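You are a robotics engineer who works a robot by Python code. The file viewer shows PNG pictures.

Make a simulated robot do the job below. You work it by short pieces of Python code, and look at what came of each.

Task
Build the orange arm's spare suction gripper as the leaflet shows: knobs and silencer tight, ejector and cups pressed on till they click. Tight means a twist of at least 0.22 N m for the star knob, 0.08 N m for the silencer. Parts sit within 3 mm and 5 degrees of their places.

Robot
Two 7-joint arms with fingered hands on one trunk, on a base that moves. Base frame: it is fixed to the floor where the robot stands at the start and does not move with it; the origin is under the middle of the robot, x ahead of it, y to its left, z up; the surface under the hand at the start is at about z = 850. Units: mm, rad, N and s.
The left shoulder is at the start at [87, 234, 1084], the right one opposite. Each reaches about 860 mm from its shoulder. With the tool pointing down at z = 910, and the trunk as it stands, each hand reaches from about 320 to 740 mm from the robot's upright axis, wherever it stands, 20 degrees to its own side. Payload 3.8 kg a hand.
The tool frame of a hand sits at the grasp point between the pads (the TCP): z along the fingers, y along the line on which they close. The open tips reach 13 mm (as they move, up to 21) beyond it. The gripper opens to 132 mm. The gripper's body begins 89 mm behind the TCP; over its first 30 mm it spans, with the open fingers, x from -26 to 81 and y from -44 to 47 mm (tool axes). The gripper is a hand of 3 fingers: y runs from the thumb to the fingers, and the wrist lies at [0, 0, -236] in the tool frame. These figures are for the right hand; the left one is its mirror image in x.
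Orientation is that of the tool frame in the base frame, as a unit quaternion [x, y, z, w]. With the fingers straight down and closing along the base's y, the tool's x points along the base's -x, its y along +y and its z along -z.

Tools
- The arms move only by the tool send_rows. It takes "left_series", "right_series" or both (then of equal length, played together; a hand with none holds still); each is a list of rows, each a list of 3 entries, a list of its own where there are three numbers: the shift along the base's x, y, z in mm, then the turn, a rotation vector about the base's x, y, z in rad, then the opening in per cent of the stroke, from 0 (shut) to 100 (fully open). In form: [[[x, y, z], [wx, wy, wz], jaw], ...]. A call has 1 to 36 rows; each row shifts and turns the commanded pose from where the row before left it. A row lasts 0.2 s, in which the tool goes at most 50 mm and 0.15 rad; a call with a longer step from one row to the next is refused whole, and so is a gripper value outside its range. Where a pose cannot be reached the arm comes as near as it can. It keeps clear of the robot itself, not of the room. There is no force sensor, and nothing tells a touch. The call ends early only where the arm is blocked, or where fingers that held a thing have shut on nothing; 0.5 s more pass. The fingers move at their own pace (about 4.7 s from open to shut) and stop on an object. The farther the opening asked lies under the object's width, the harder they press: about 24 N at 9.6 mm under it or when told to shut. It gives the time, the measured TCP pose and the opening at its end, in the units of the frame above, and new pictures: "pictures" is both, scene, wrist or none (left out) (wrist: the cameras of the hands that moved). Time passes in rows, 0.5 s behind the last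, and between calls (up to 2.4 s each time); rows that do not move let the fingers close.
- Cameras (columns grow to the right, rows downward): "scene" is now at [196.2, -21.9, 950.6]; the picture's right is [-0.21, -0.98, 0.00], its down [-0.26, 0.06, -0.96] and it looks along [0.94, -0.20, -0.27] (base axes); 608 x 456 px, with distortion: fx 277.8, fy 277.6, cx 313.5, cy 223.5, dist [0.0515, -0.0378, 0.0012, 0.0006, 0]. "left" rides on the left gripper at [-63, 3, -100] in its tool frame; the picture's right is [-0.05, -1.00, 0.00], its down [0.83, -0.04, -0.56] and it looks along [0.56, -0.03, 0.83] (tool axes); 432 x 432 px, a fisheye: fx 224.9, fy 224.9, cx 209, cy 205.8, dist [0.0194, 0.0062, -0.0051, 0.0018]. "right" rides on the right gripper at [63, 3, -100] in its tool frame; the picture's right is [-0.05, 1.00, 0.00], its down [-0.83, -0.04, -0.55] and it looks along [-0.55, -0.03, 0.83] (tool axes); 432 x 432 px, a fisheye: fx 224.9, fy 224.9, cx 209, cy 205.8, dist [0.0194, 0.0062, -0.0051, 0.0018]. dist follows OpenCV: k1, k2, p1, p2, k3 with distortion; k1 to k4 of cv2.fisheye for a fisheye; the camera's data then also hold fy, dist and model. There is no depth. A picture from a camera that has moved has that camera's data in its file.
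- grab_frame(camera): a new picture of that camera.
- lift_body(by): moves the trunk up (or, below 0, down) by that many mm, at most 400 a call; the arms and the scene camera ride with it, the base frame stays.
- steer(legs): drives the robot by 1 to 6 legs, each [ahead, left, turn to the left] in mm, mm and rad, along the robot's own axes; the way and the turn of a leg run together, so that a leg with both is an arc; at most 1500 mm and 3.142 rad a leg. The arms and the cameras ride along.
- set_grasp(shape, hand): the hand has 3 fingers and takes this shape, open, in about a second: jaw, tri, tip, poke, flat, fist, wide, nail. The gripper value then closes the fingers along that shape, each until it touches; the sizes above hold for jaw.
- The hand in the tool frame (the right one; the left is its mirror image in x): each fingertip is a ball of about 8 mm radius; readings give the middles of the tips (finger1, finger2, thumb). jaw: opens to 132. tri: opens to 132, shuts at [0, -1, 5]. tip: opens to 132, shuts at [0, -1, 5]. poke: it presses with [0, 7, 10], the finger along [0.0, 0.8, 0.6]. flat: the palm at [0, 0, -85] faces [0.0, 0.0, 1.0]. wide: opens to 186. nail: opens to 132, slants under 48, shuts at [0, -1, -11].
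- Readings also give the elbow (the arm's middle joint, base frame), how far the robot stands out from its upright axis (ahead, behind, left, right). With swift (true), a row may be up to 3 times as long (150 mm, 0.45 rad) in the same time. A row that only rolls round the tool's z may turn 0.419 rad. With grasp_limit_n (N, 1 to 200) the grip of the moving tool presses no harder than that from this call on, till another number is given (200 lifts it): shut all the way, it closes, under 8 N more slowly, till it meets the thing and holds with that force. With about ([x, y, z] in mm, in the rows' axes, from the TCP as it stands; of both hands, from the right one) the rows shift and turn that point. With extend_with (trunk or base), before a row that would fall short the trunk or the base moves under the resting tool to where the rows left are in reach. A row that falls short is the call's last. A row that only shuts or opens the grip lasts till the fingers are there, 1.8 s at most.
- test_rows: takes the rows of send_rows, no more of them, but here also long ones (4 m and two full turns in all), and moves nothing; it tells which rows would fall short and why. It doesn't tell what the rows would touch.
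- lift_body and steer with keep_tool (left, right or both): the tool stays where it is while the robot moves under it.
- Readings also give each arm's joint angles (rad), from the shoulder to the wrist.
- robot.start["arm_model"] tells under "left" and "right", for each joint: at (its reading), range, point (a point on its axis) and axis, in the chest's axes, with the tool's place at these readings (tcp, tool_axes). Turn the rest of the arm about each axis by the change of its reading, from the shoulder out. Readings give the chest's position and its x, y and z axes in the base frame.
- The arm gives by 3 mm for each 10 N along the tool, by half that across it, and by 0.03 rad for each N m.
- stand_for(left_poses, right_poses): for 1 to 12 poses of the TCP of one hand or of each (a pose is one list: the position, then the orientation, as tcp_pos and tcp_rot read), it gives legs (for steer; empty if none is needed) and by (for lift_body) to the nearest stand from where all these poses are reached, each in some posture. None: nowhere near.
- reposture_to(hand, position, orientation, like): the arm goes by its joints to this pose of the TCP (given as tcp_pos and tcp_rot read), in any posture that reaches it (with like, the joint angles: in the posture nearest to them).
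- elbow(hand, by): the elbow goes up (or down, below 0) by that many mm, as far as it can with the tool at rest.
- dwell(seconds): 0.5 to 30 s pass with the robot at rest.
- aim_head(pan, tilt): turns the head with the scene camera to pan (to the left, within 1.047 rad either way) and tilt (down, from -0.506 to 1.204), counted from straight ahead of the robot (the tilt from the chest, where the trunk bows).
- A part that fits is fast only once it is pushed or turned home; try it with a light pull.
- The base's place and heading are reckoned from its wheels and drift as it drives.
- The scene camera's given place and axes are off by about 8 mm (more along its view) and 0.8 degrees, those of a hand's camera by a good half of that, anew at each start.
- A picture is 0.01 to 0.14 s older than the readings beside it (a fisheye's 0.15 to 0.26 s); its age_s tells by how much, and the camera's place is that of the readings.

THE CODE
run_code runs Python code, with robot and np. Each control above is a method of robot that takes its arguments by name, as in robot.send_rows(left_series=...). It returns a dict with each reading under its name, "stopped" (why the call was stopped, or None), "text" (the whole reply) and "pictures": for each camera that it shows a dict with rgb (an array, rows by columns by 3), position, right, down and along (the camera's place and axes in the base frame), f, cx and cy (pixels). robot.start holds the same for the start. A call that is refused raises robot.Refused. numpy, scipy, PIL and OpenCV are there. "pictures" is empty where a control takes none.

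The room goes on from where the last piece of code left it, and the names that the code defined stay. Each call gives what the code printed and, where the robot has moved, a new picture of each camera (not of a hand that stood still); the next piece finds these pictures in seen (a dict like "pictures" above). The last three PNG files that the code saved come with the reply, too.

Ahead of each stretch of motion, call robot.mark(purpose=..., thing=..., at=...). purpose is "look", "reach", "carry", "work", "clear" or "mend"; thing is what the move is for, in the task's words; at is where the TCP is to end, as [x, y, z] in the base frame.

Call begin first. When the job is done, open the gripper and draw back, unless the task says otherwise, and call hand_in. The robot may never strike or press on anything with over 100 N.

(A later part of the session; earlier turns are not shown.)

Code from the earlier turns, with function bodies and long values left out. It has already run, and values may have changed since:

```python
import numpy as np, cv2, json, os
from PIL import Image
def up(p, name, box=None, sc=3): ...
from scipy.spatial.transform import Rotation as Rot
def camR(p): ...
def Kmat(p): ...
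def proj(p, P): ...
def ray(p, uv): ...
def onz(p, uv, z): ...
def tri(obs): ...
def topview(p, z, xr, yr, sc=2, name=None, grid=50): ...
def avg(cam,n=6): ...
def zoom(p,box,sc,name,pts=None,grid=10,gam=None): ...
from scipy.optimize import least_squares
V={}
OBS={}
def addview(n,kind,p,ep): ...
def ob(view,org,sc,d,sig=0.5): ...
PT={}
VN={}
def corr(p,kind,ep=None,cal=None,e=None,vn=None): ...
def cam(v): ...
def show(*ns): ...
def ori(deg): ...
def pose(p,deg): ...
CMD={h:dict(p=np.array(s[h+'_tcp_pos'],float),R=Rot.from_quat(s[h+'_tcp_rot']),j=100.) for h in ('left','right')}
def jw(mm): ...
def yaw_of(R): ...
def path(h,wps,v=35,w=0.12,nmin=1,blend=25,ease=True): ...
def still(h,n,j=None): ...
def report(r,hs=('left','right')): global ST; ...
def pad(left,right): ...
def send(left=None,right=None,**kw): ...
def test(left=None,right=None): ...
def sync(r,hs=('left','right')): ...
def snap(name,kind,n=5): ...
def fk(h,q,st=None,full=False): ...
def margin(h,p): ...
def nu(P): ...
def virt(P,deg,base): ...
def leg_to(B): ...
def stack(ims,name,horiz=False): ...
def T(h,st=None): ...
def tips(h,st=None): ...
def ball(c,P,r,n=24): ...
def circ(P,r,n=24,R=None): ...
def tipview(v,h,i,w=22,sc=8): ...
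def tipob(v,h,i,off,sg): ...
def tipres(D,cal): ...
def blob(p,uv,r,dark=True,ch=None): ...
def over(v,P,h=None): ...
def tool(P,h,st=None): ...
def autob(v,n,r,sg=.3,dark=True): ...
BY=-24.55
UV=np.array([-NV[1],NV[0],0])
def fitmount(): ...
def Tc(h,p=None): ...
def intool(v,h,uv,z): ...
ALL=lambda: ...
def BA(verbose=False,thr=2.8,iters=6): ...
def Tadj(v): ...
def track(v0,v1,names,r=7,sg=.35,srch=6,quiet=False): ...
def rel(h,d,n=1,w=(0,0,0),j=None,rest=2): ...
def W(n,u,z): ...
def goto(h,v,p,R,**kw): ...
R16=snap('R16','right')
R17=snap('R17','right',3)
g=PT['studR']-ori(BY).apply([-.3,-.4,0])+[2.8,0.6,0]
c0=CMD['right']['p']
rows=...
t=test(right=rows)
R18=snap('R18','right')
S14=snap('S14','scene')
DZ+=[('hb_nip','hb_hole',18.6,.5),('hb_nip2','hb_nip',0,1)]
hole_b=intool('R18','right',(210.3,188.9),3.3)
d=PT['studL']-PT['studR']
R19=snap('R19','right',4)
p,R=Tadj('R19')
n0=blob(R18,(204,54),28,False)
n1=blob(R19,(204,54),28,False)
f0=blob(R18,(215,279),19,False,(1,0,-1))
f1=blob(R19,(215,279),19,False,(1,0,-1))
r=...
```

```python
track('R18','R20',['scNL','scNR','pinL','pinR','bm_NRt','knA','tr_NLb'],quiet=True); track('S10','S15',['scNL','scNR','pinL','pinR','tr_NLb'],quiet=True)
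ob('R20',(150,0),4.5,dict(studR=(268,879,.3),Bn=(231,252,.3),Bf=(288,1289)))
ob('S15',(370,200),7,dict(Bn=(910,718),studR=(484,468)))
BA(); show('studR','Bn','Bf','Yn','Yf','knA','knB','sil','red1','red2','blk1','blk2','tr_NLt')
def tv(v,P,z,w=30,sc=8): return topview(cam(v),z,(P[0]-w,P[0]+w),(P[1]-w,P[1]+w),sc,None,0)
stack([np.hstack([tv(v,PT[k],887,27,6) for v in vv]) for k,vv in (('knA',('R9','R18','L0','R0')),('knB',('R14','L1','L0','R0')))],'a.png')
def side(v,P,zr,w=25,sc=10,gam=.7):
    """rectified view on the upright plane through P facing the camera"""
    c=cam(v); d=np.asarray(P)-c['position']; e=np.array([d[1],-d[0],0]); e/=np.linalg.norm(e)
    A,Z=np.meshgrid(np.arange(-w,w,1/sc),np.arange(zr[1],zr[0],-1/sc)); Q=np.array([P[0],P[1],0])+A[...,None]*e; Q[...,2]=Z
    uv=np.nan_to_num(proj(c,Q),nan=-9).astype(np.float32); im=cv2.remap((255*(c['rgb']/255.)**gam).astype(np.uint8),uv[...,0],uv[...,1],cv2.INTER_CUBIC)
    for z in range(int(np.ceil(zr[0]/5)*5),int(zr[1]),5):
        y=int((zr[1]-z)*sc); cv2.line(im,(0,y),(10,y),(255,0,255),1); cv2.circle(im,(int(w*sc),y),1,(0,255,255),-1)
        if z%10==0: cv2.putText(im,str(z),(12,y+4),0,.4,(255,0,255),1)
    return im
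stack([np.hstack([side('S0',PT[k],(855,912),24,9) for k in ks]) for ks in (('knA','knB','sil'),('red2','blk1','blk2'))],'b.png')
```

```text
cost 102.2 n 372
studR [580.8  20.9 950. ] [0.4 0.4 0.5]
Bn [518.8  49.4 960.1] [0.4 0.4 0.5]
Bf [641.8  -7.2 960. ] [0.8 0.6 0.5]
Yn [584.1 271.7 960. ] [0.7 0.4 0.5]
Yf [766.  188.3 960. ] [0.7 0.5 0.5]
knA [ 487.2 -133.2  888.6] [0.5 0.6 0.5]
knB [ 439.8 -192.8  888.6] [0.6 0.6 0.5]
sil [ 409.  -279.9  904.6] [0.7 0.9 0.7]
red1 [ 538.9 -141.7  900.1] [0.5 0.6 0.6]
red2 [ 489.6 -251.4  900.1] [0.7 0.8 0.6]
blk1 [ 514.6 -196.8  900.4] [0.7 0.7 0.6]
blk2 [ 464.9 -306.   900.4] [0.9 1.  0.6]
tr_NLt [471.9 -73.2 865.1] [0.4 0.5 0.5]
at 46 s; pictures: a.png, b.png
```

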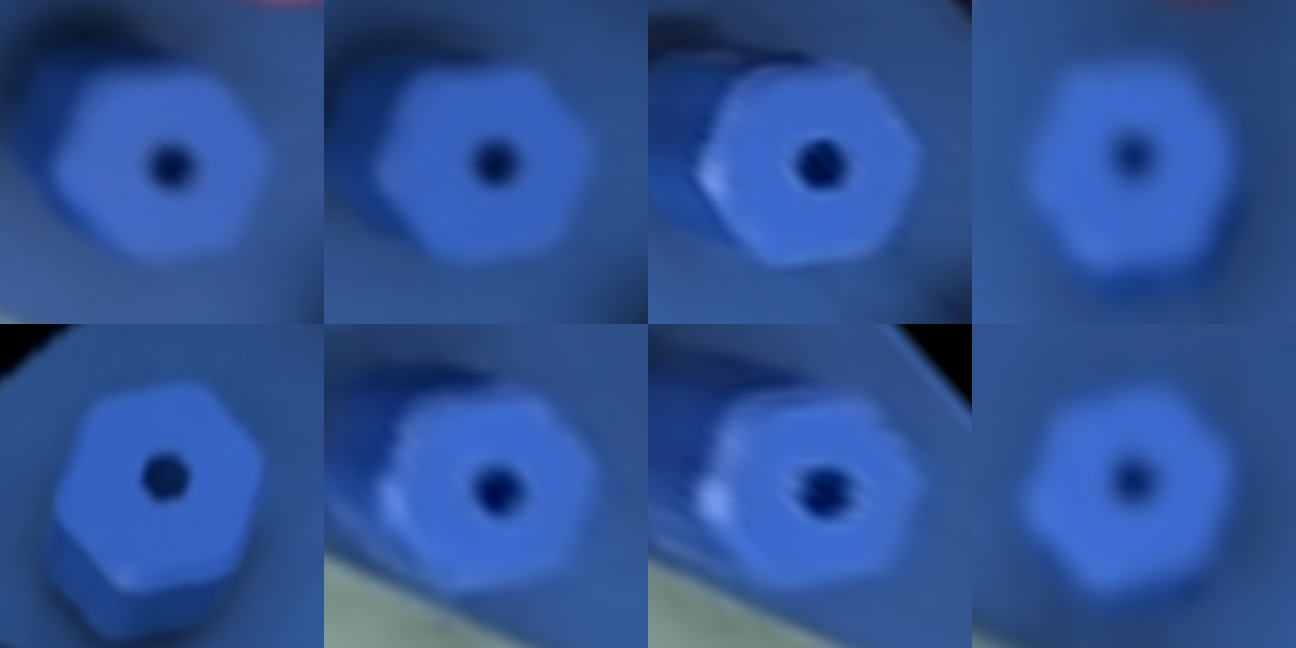

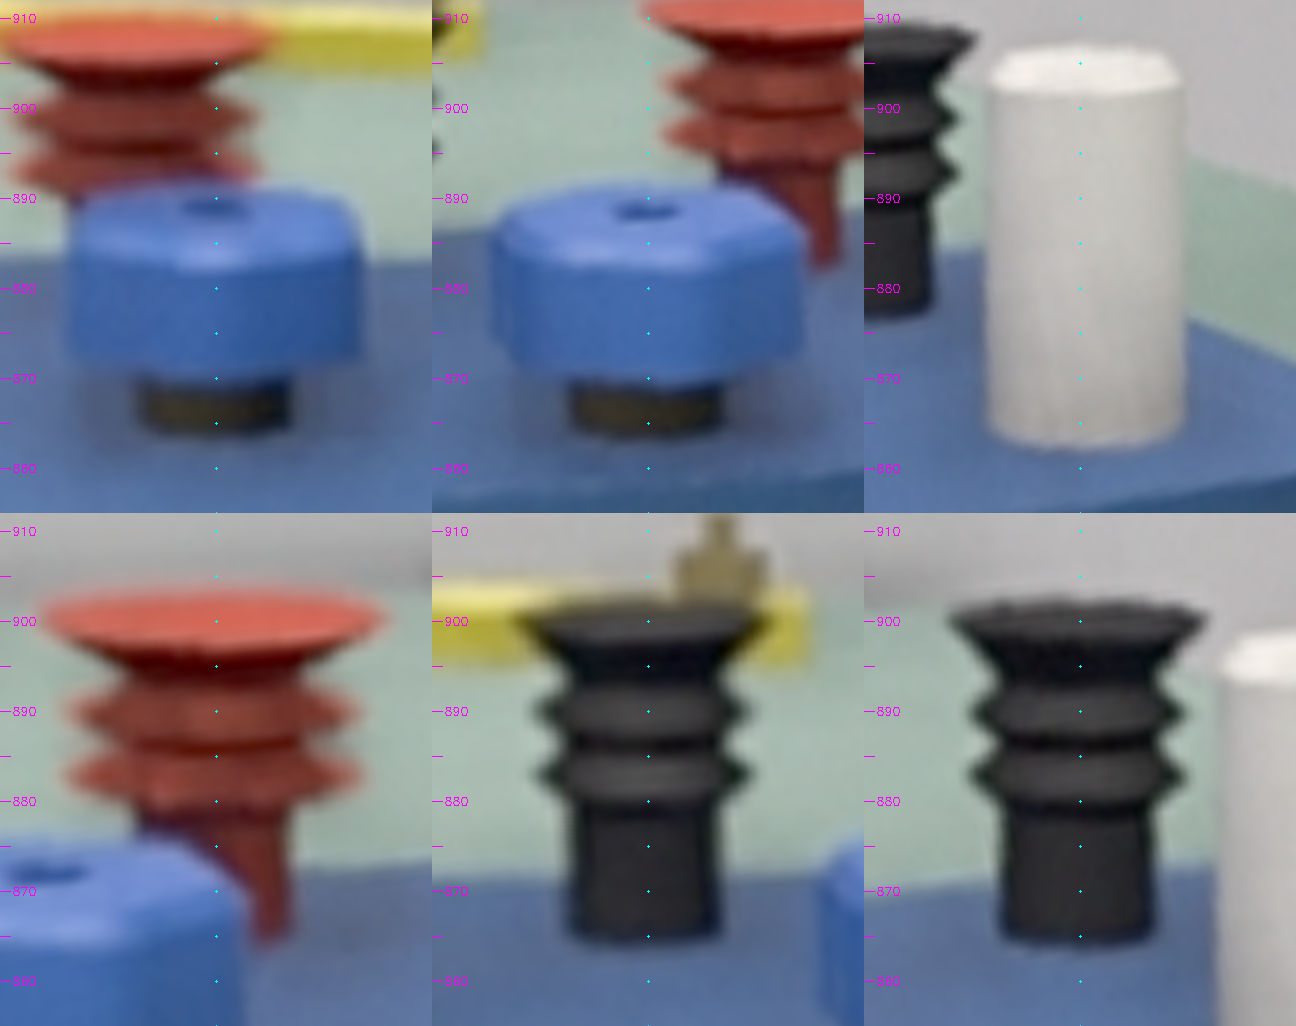

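```python
OFF=np.array([3.0,0.8,2.0])  # commanded minus reached, right hand
k=PT['knA']; c0=CMD['right']['p']; g=np.array([k[0],k[1],912])+OFF
rows=path('right',[(c0+[0,0,45],None,jw(50)),(g+[10,18,70],None,None),(g,ori(-26),None)],v=36,blend=35)+still('right',2,jw(50))
t=test(right=rows+rel('right',[0,0,-30])); assert 'every row' in t['text']
robot.mark(purpose="reach", thing="star knob", at=[float(k[0]),float(k[1]),884])
r=send(right=rows)
R21=snap('R21','right')
zoom(R21,(0,30,432,300),3.3,'a.png',over('R21',ALL()),gam=.7)
Image.fromarray(tv('R21',PT['knA'],887,27,12)).save('b.png')
```

```text
TEST every row is in reach
right fingertips at the last pose, as now bent (base frame): [[492.0, -96.0, 877.0], [514.0, -107.0, 877.0], [472.0, -164.0, 878.0]]
t 48.0 stopped None
right [486.1, -133.5, 908.9] yaw -25.7 err [-4.1 -1.1 -5.1] [-0.  8.  6.] w 49.6 
   tips [[12.1, 33.6, 4.7], [-11.9, 32.7, 4.8], [-0.2, -34.3, 3.6]] q [1.056, 1.845, -1.21, 2.208, 1.625, -1.162, -0.648] elb [233.3, -229.9, 1266.3]
at 48 s; pictures: scene, right, a.png, b.png
```

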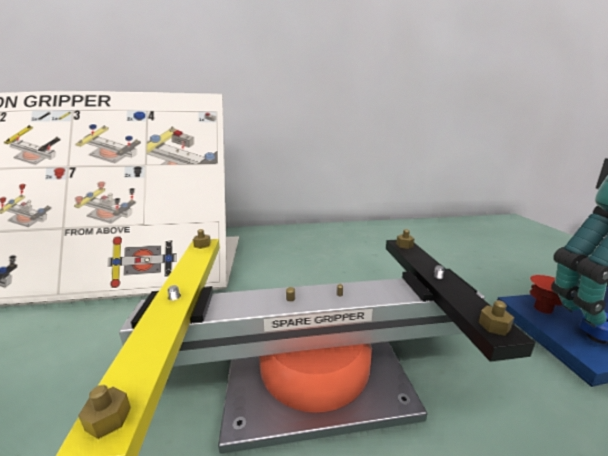

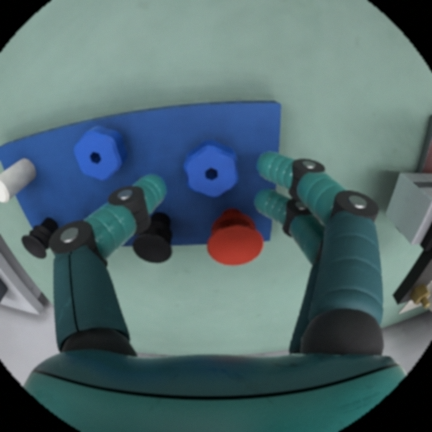

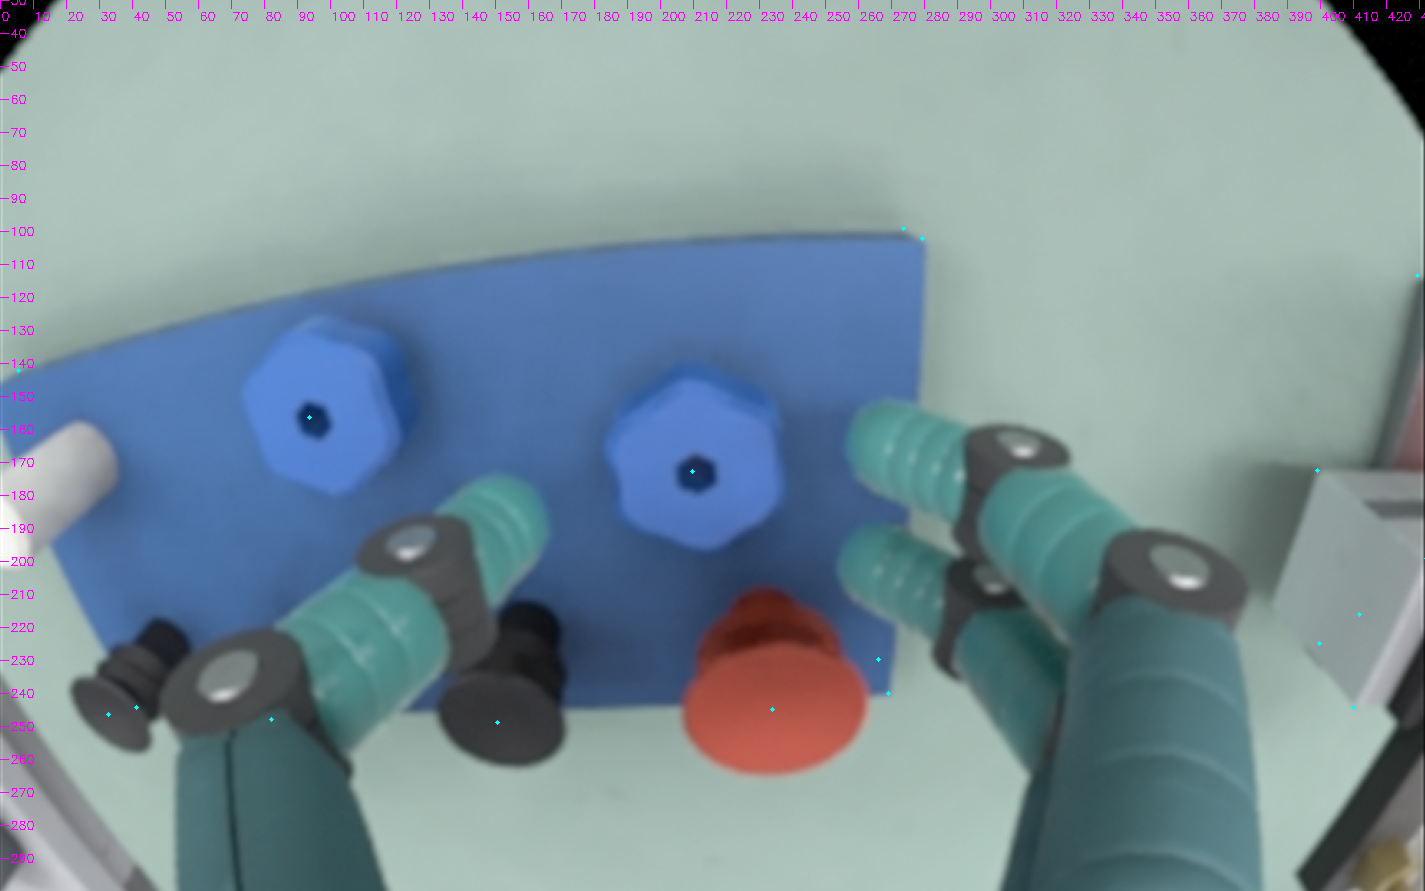

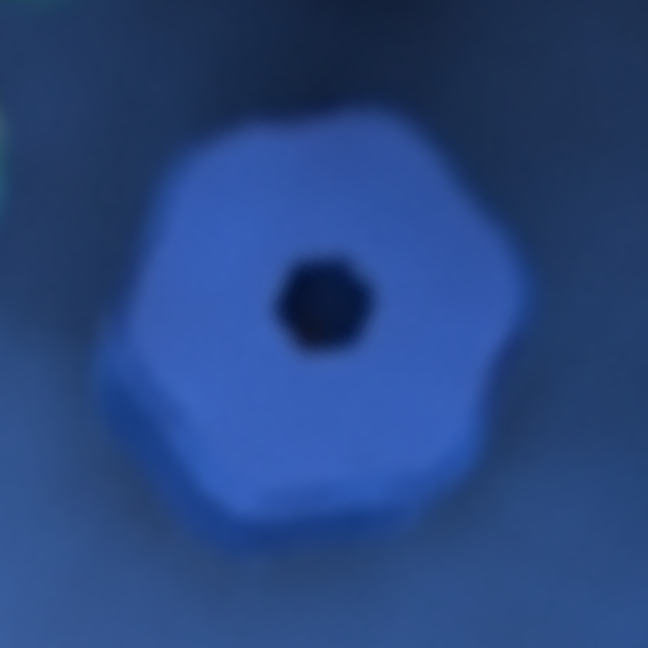

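```python
autob('R21','knA',11,.25); autob('R21','knB',10,.25)
ob('R21',(0,30),3.3,dict(red1=(775,710),blk1=(502,721),blk2=(110,714),tr_NLt=(928,241),tr_FLt=(891,696),bm_NRb=(1318,469)))
BA(); show('knA','knB','red1','blk1','blk2')
k=PT['knA']; Rg=ori(-26); g=k+Rg.apply([0,0.5,0]); g[2]=884.5
gp,gR=goto('right','R21',g,Rg); print(gp-CMD['right']['p'])
r=send(right=path('right',[(gp+[0,0,10],gR,jw(43)),(gp,None,None)],v=12)+still('right',3,0))
R22=snap('R22','right'); S16=snap('S16','scene')
print(blob(R22,(210,194),13),Tc('right',R22)[0])
zoom(R22,(0,60,432,300),3.3,'a.png',over('R22',ALL(),'right'),gam=.7)
```

```text
R21 knA [211.  173.6] [1.3 0.9]
R21 knB [ 95.  157.3] [1.4 0.8]
cost 105.8 n 380
knA [ 487.3 -133.1  888.7] [0.4 0.5 0.5]
knB [ 440.1 -192.7  888.6] [0.5 0.5 0.5]
red1 [ 539.  -141.7  900. ] [0.5 0.5 0.5]
blk1 [ 514.5 -196.4  900.4] [0.6 0.6 0.6]
blk2 [ 464.7 -305.5  900.4] [0.7 0.9 0.6]
[  0.256   0.539 -25.741]
t 50.8 stopped None
right [487.6, -133.4, 885.9] yaw -26.2 err [-2.8 -1.5 -2.4] [ 1.  1. -0.] w 29.1 
   tips [[12.2, 23.1, 4.9], [-12.2, 23.2, 5.8], [0.0, -20.7, 3.4]] q [1.012, 1.813, -1.234, 2.201, 1.56, -1.101, -0.614] elb [238.3, -233.4, 1254.9]
[215.798 193.956] [ 487.493 -132.906  886.961]
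at 51 s; pictures: scene, right, a.png
```

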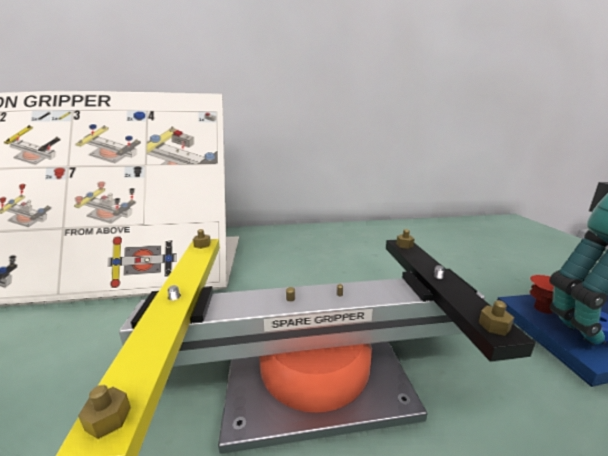

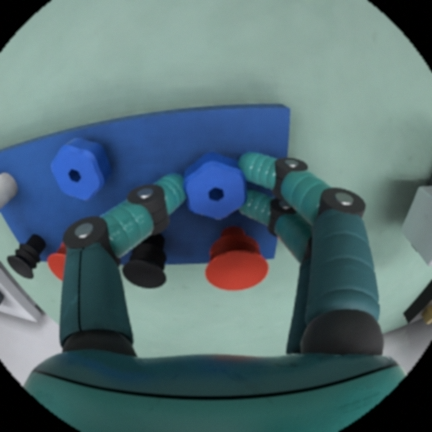

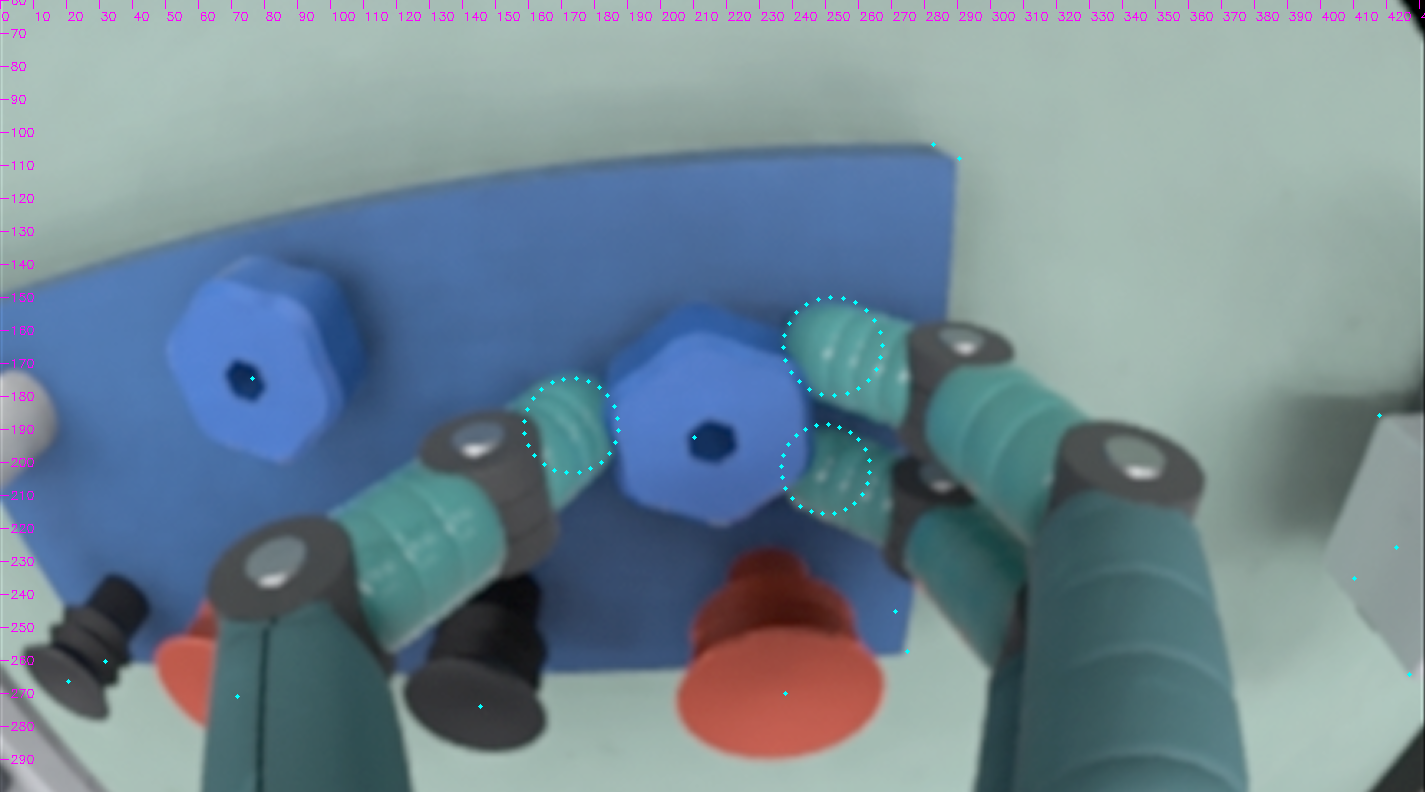

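```python
track('R21','R22',['knB','tr_NLt','tr_FLt'],quiet=True); ob('R22',(0,60),3.3,dict(red1=(781,695),blk1=(476,707)))
BA(); p,R=Tadj('R22'); zk=p[2]-PT['knA'][2]; kn_t=intool('R22','right',blob(R22,(215,194),13),zk); print(p,kn_t)
Rg=ori(125); g=PT['studR']-Rg.apply(kn_t); g[2]=950+8+23.6+zk; g=g+OFF; c0=CMD['right']['p']
rows=[[[0,0,z],[0,0,0],0] for z in (4,9)]
CMD['right']['p']=c0+[0,0,13]
rows+=path('right',[(c0+[0,0,45],ori(-20),0),(c0+[12,25,115],ori(35),0),(g+[0,0,12],ori(115),0),(g,Rg,0)],v=36,w=.142,blend=40)+still('right',2)
CMD['right']['p']=c0
print(len(rows)); t=test(right=rows+rel('right',[0,0,-20])); assert 'every row' in t['text']
robot.mark(purpose="carry", thing="star knob", at=[581,21,968])
r=send(right=rows)
R23=snap('R23','right'); S17=snap('S17','scene')
print(blob(R23,(215,194),13))
zoom(R23,(60,30,380,345),4,'a.png',over('R23',ALL()),gam=.7)
zoom(S17,(385,200,500,305),10,'b.png',over('S17',ALL()),gam=.7)
```

```text
cost 107.4 n 385
[ 487.858 -132.527  886.111] [-0.454  2.665 -2.589]
24
TEST every row is in reach
right fingertips at the last pose, as now bent (base frame): [[571.0, -1.0, 954.0], [558.0, 19.0, 954.0], [600.0, 34.0, 956.0]]
t 55.7 stopped None
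right [582.9, 22.0, 978.9] yaw 124.8 err [-3.3 -0.9 -2.1] [-5. -2. -3.] w 29.2 
   tips [[11.9, 21.9, 4.4], [-12.1, 22.3, 4.9], [0.1, -21.4, 4.4]] q [1.393, 1.328, -1.103, 2.149, 1.66, -1.555, -2.786] elb [390.2, -204.6, 1216.2]
[215.076 193.891]
at 56 s; pictures: scene, right, a.png, b.png
```

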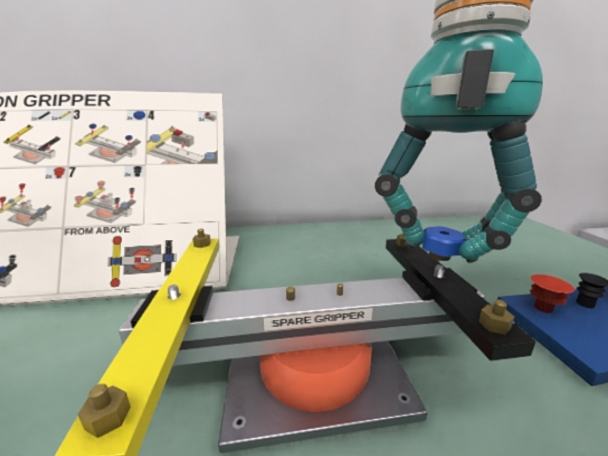

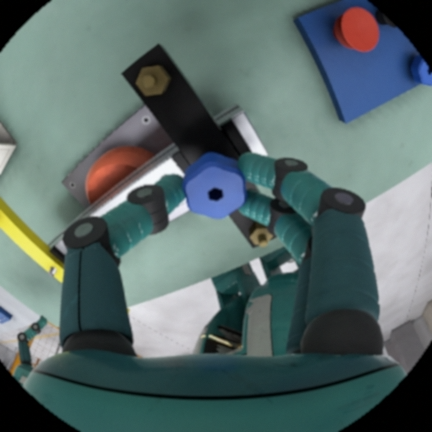

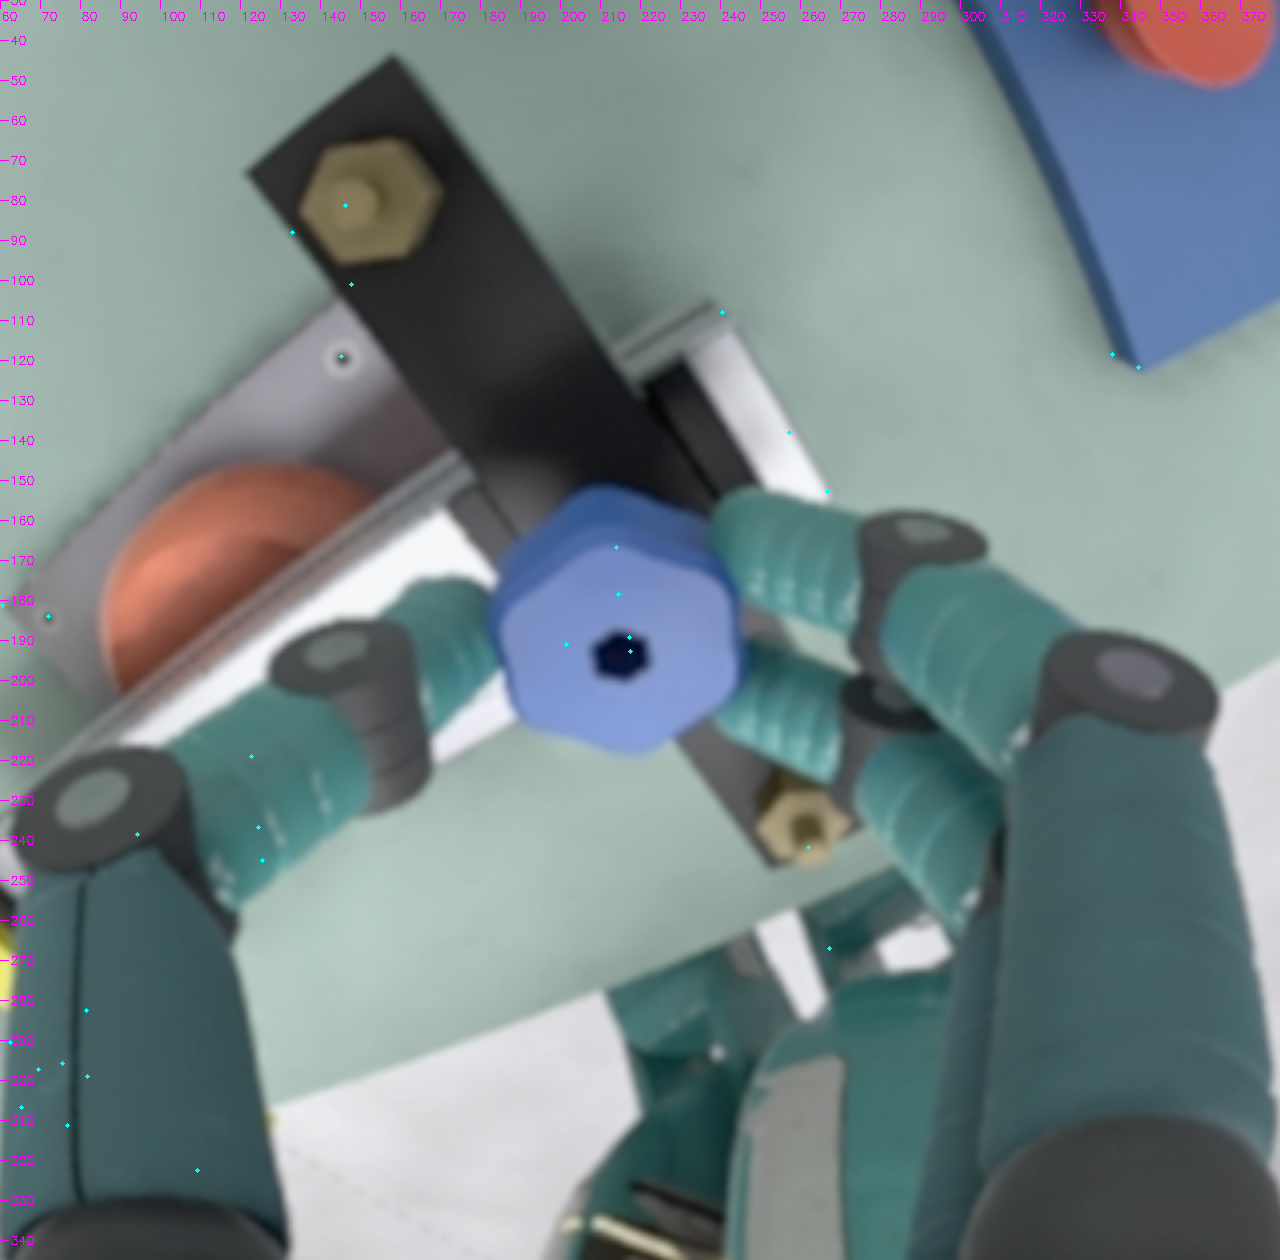

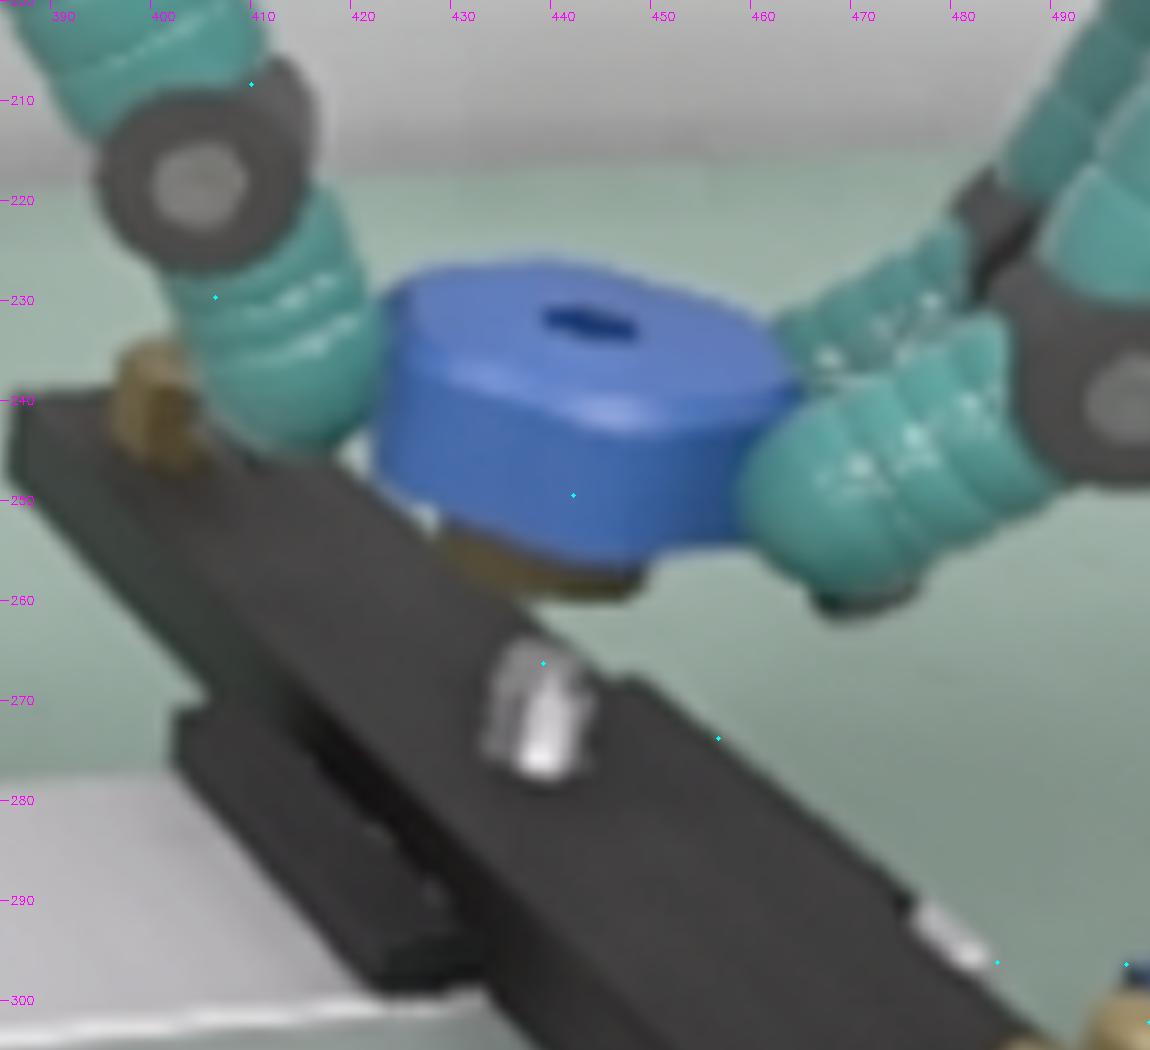

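```python
autob('R23','scFR',3,.25); autob('R23','scFL',2.5,.35)
ob('R23',(60,30),4,dict(Bf=(351,203,.3),Bn=(812,848,.4),tr_NLt=(1142,373),bm_FRt=(724,317,.7),hk=(621,656,.25)))
track('S10','S17',['scNL','scNR','pinL','pinR','tr_NLb'],quiet=True); track('S15','S17',['Bn'],quiet=True)
ob('S17',(385,200),10,dict(hk=(591,326,.25),studR=(547,662)))
BA(True); show('hk','studR','Bf','Bn'); print(PT['hk']-PT['studR'])
K=PT['hk']; m=np.vstack([circ(K-[0,0,2],16.8,36),circ(K-[0,0,15.5],16.8,36),circ(K-[0,0,23.6],8.6,24),circ(PT['studR'],3,12)])
zoom(S17,(415,215,475,285),16,'b.png',over('S17',m),gam=.7)
Image.fromarray(side('S17',PT['studR'],(935,995),32,14)).save('a.png')
zoom(R23,(170,140,260,230),10,'c.png',over('R23',m),gam=.7)
```

```text
R23 scFR [145.7 119.7] [0.4 0.7]
R23 scFL [ 72.1 184.5] [0.1 0.5]
scene [-1.2 -3.2  8.3] [  2.2 -10.6 -10.2   0.5] sd [0.4 0.5 0.5] [0.9 1.1 0.7 1.5]
left [1.7 4.7 5.5] [-1.4  4.3 -7.   1.3] sd [0.5 0.4 0.6] [1.8 1.8 1.5 1.5]
right [-0.4  4.3 -1.3] [-4.4 -2.4 -7.4 -0.1] sd [0.3 0.3 0.5] [1.4 1.  1.  1.2]
cost 112.7 n 400
L0 rms 0.29 [-0.3  0.6 -0.1] [-0.  -1.   0.2] []
L1 rms 0.3 [ 1.4  2.4 -0.5] [-1.5  1.1 -0.2] []
L2 rms 0.25 [ 1.5  1.1 -0.2] [-0.  2.  0.] []
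L3 rms 0.11 [0.9 0.4 0. ] [-3.2  2.8  1. ] []
L4 rms 0.23 [0.1 0.2 0.5] [-0.8  1.  -1.1] []
L5 rms 0.24 [0.1 0.3 0.2] [-0.6  0.8 -0.6] []
R0 rms 0.34 [ 0.   0.3 -0.3] [-1.7  0.1  0.9] []
R10 rms 0.17 [ 0.3 -0.2 -0.1] [0.9 0.3 1. ] []
R11 rms 0.15 [-0.1  0.7  0.2] [-0.9  0.2  0.1] []
R12 rms 0.13 [ 0.2 -0.  -0.4] [0.8 0.3 0.8] []
R13 rms 0.16 [ 0.5 -0.4  0.4] [-0.3  0.9 -0.3] []
R14 rms 0.4 [-0.2 -0.5  0.2] [ 1.5 -0.  -0.2] []
R18 rms 0.3 [0.4 0.7 0.4] [-0.9 -3.5 -1.3] []
R19 rms 0.17 [ 0.2 -0.  -1.3] [ 0.2  0.5 -0.8] []
R2 rms 0.43 [-0.6  0.5 -0.1] [-1.7 -0.1 -0.8] []
R20 rms 0.21 [-0.9  0.3  1.2] [-1.7 -0.4  0.4] []
R21 rms 0.24 [-0.6 -0.3 -0.4] [ 0.8 -0.9  0.1] []
R22 rms 0.19 [ 0.5 -0.4  0.7] [ 0.5  0.7 -0.4] []
R23 rms 0.3 [-0.5 -0.2  0.1] [ 1.   0.8 -0.4] []
R4 rms 0.13 [ 0.   0.3 -0.2] [-0.6 -0.1  0.3] []
R5 rms 0.13 [-0.8 -0.   0.1] [ 0.7 -0.  -2.3] []
R9 rms 0.26 [-0.8 -0.5  0.5] [-0.6 -0.1 -1.1] []
S0 rms 0.3 [ 0.3 -0.2  0. ] [-0.8  0.1  0.1] []
S1 rms 0.28 [-0.1 -0.   0.2] [ 0.1 -0.   0.1] []
S10 rms 0.14 [ 0.1  0.  -0.1] [-0.1 -0.  -0.3] []
S11 rms 0.09 [ 0.   0.  -0.1] [-0.   0.1 -0.5] []
S13 rms 0.14 [ 0.   0.1 -0.1] [-0.1 -0.1 -0.7] []
S14 rms 0.21 [ 0.2  0.2 -0.2] [0.3 0.1 0.2] []
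S15 rms 0.15 [ 0.   0.1 -0.1] [-0.2  0.2 -0.2] []
S17 rms 0.17 [0.  0.2 0.1] [ 0.1  0.2 -0.2] []
S2 rms 0.31 [-0.  -0.   0.2] [ 0.2 -0.4 -0. ] []
S3 rms 0.25 [-0.3 -0.1  0.1] [ 0.7 -1.   0.9] []
S4 rms 0.22 [ 0.1 -0.1  0.1] [-0.2  0.8 -0.1] []
S6 rms 0.29 [ 0.1  0.1 -0. ] [-0.6  0.5  0.4] []
S9 rms 0.29 [-0.   0.  -0.2] [-0.2  0.5  0.2] []
hk [581.   21.7 983.1] [0.3 0.3 0.5]
studR [580.5  20.7 950.1] [0.3 0.3 0.4]
Bf [641.8  -7.7 960. ] [0.4 0.3 0.5]
Bn [518.6  49.2 960.1] [0.3 0.3 0.5]
[ 0.431  0.933 33.028]
at 56 s; pictures: b.png, a.png, c.png
```

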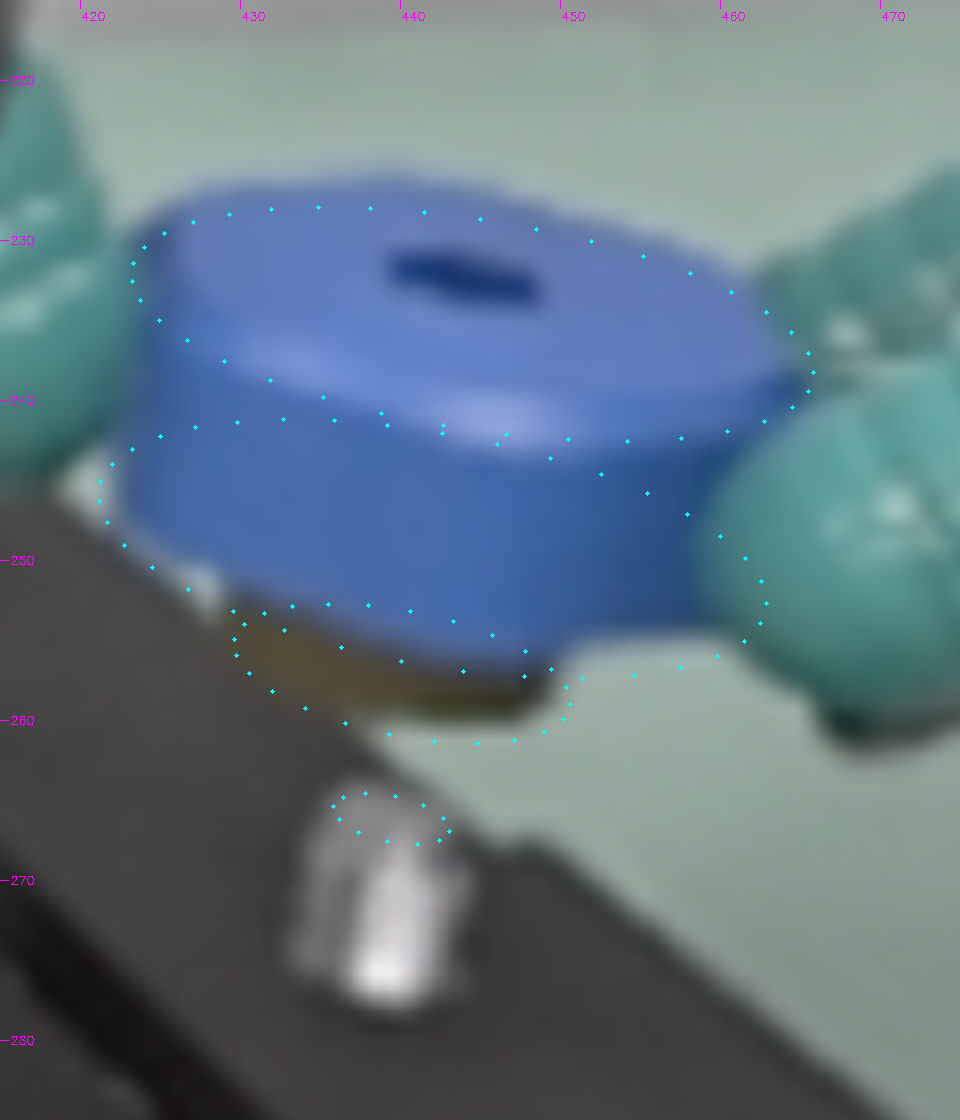

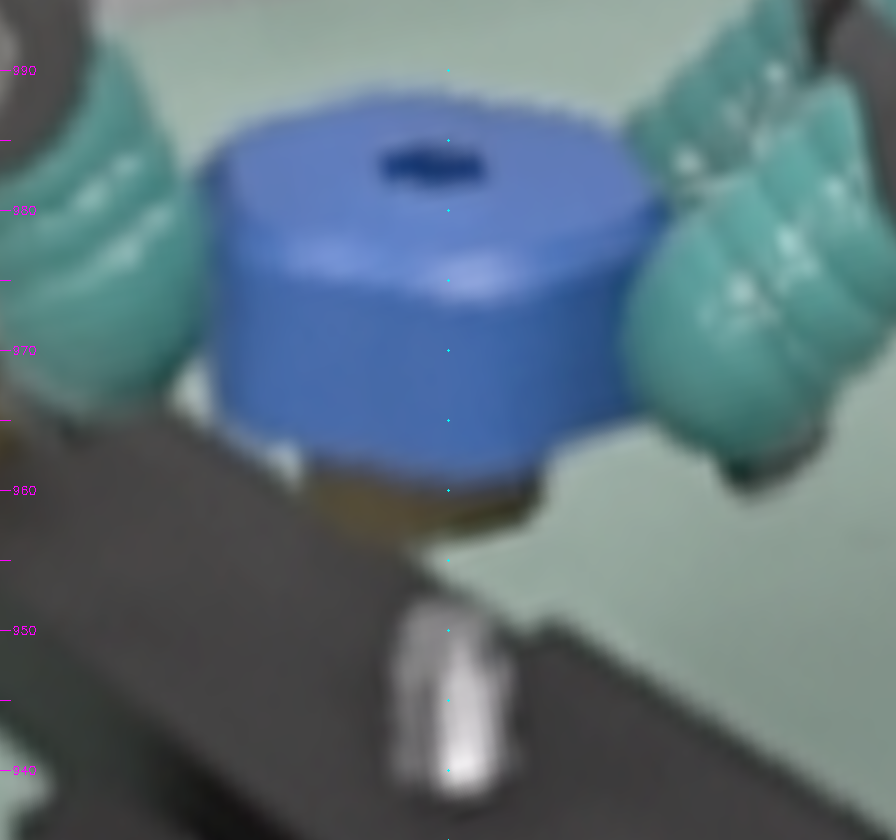

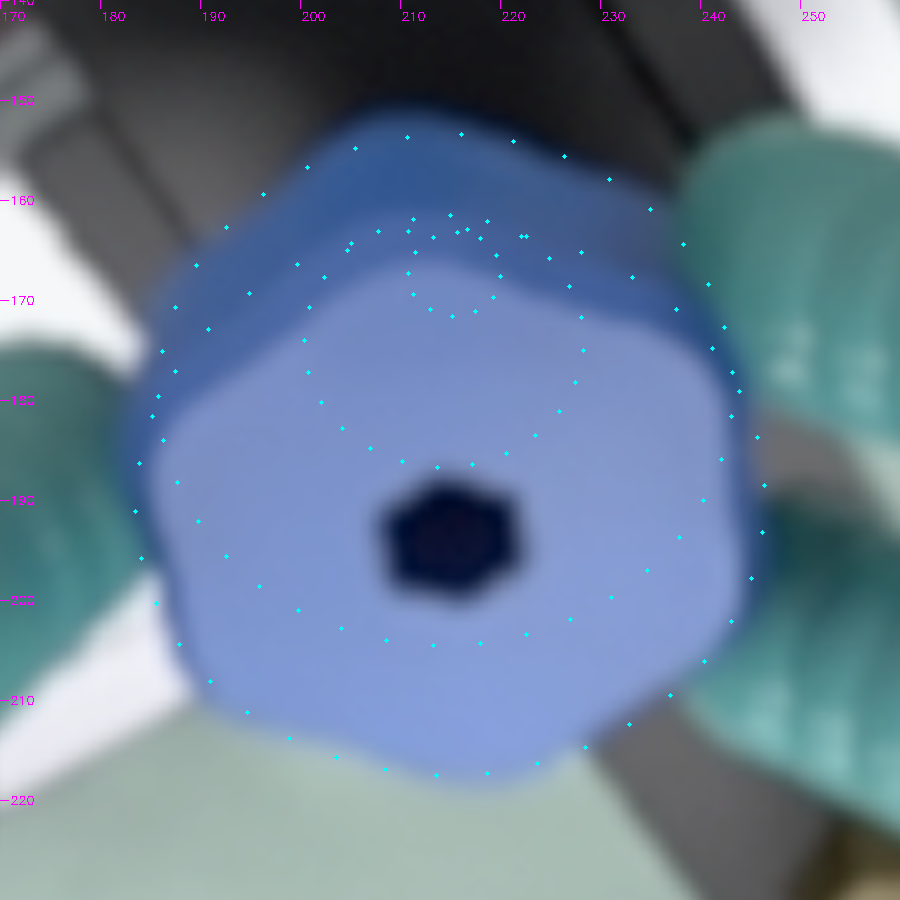

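```python
CNT=[100]
def fresh(kind,n=3):
    CNT[0]+=1; v=kind[0].upper()+str(CNT[0]); snap(v,kind,n); return v
def reloc(v,keep=False):
    """fit only this view's pose to the known points"""
    k,p,e=V[v]; ks=[q for q in OBS if q[0]==v]; P=np.array([PT[q[1]] for q in ks]); uv=np.array([OBS[q][0] for q in ks]); sg=np.array([OBS[q][1] for q in ks])
    f=lambda y:np.r_[((proj(corr(p,k,vn=y),P)-uv)/sg[:,None]).ravel(),y/np.array([.6,.6,.6,.002,.002,.002])]
    VN[v]=least_squares(f,np.zeros(6),loss='soft_l1',f_scale=2,x_scale=[1,1,1,.003,.003,.003]).x
    if not keep:
        for q in ks: del OBS[q]
def scene(ref='S17',pts=('scNL','scNR','tr_NLb','pl_NLt','pl_NRt','bm_NLt'),n=3):
    v=fresh('scene',n); track(ref,v,pts,quiet=True); reloc(v); return v
def onaxis(v,uv,P):
    """height and sideways offset of a pixel on the upright plane through P"""
    c=cam(v); D=ray(c,uv)[0]; d=np.asarray(P)-c['position']; a=np.array([d[0],d[1],0]); a/=np.linalg.norm(a)
    Q=c['position']+D*(d@a)/(D@a); return round(float(Q[2]),2),round(float((Q-P)@[a[1],-a[0],0]),2)
def knobz(v,st,z0):
    u=blob(cam(v),proj(cam(v),[PT[st][0],PT[st][1],z0]),6.5,True,(0,0,1)); return onaxis(v,u,PT[st])
print(knobz('S17','studR',983))
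r=send(right=[[[-1.25,-1.0,-4],[0,0,0],0]]+rel('right',[0,0,-9],4,rest=0))
v1=scene(); print(knobz(v1,'studR',970))
ims=[side(v1,PT['studR'],(935,985),28,11)]
if knobz(v1,'studR',970)[0]<971:
    r=send(right=rel('right',[0,0,-3],2,rest=0)); v2=scene(); print(knobz(v2,'studR',968)); ims.append(side(v2,PT['studR'],(935,985),28,11))
vr=fresh('right'); print(blob(V[vr][1],(215,194),13))
stack(ims,'a.png',True)
```

```text
(983.2, -0.96)
t 57.2 stopped None
right [582.6, 22.0, 965.1] yaw 124.7 err [-2.4  0.1 -2.9] [-7. -1. -5.] w 29.4 
   tips [[11.9, 21.9, 4.4], [-12.1, 22.3, 4.9], [0.1, -21.4, 4.4]] q [1.367, 1.325, -1.115, 2.155, 1.63, -1.534, -2.782] elb [386.5, -202.0, 1215.0]
(969.75, 0.17)
t 58.0 stopped None
right [582.5, 21.9, 964.6] yaw 125.0 err [-2.5  0.  -0.4] [-4.  0. -0.] w 28.6 
   tips [[11.9, 21.9, 4.4], [-12.1, 22.3, 4.9], [0.1, -21.4, 4.4]] q [1.363, 1.325, -1.114, 2.154, 1.628, -1.531, -2.791] elb [385.7, -207.6, 1213.7]
(969.68, 0.21)
[214.222 194.269]
at 58 s; pictures: scene, right, a.png
```

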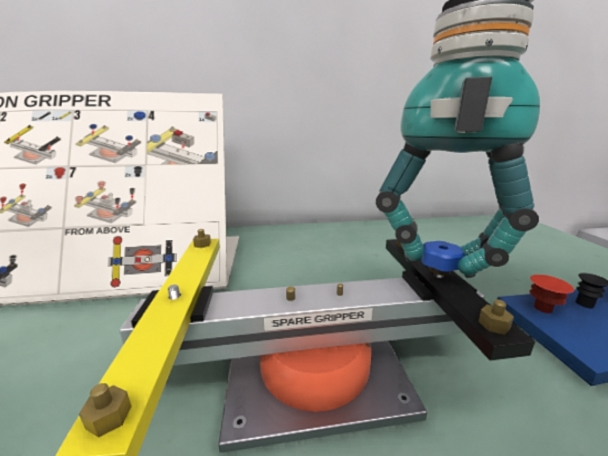

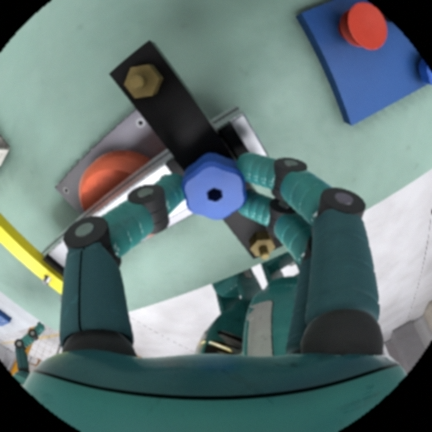

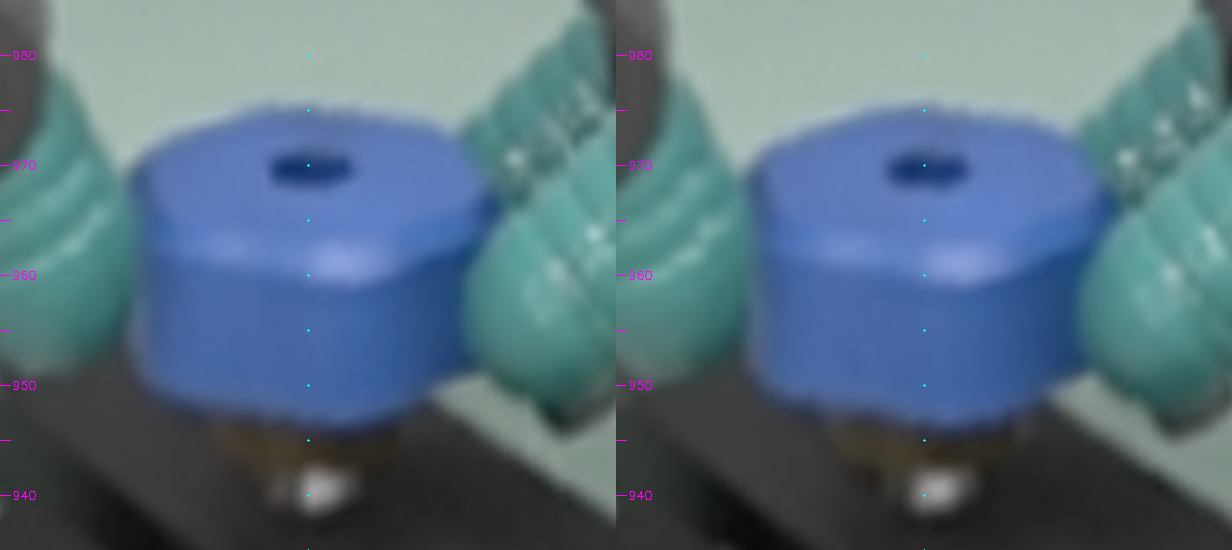

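```python
def spin(h,deg,ct,dz=0,step=0.4,j=None,pre=None,post=None,**kw):
    n=int(np.ceil(abs(np.radians(deg))/step)); wt=np.ones(n+1); wt[0]=wt[-1]=.5; wt/=wt.sum()
    if n<3: wt=np.ones(n)/n
    j=CMD[h]['j'] if j is None else j
    rows=(pre or [])+[[[0,0,float(dz*a)],[0,0,float(np.radians(deg)*a)],float(j)] for a in wt]+(post or [])
    ab=CMD[h]['R'].apply([ct[0],ct[1],0])
    r=robot.send_rows(**{h+'_series':rows},about=[float(a) for a in ab],**kw)
    c=CMD[h]['p']+ab
    for d,w,jj in rows: c=c+d; Rw=Rot.from_rotvec(w); ab=Rw.apply(ab); CMD[h]['R']=Rw*CMD[h]['R']; CMD[h]['j']=jj
    CMD[h]['p']=c-ab; report(r,[h])
    if r['stopped']: print(r['text'])
    return r
kn_t=intool(vr,'right',blob(V[vr][1],(215,194),13),-3.5); print(kn_t)
robot.mark(purpose="work", thing="star knob", at=[581,21,962])
try:
    r=spin('right',-300,kn_t,step=.36)
    v1=scene(); print(knobz(v1,'studR',968)); vr=fresh('right'); print(blob(V[vr][1],(215,194),13))
    stack([side(v1,PT['studR'],(935,985),28,11),zoom(V[vr][1],(160,140,270,230),6,None)],'a.png',True)
except robot.Refused as e: print('refused',e)
```

```text
[ 0.041  1.606 -3.5  ]
t 61.5 stopped None
right [580.6, 23.1, 965.5] yaw -174.6 err [-2.9  0.6  0.5] [2. 2. 7.] w 28.5 
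   tips [[12.5, 21.2, 4.5], [-12.0, 21.4, 4.5], [0.1, -22.4, 4.0]] q [1.438, 1.349, -1.213, 2.162, 1.651, -1.475, 2.436] elb [387.9, -202.0, 1223.6]
(971.24, -4.88)
[213.286 194.437]
at 61 s; pictures: scene, right, a.png
```

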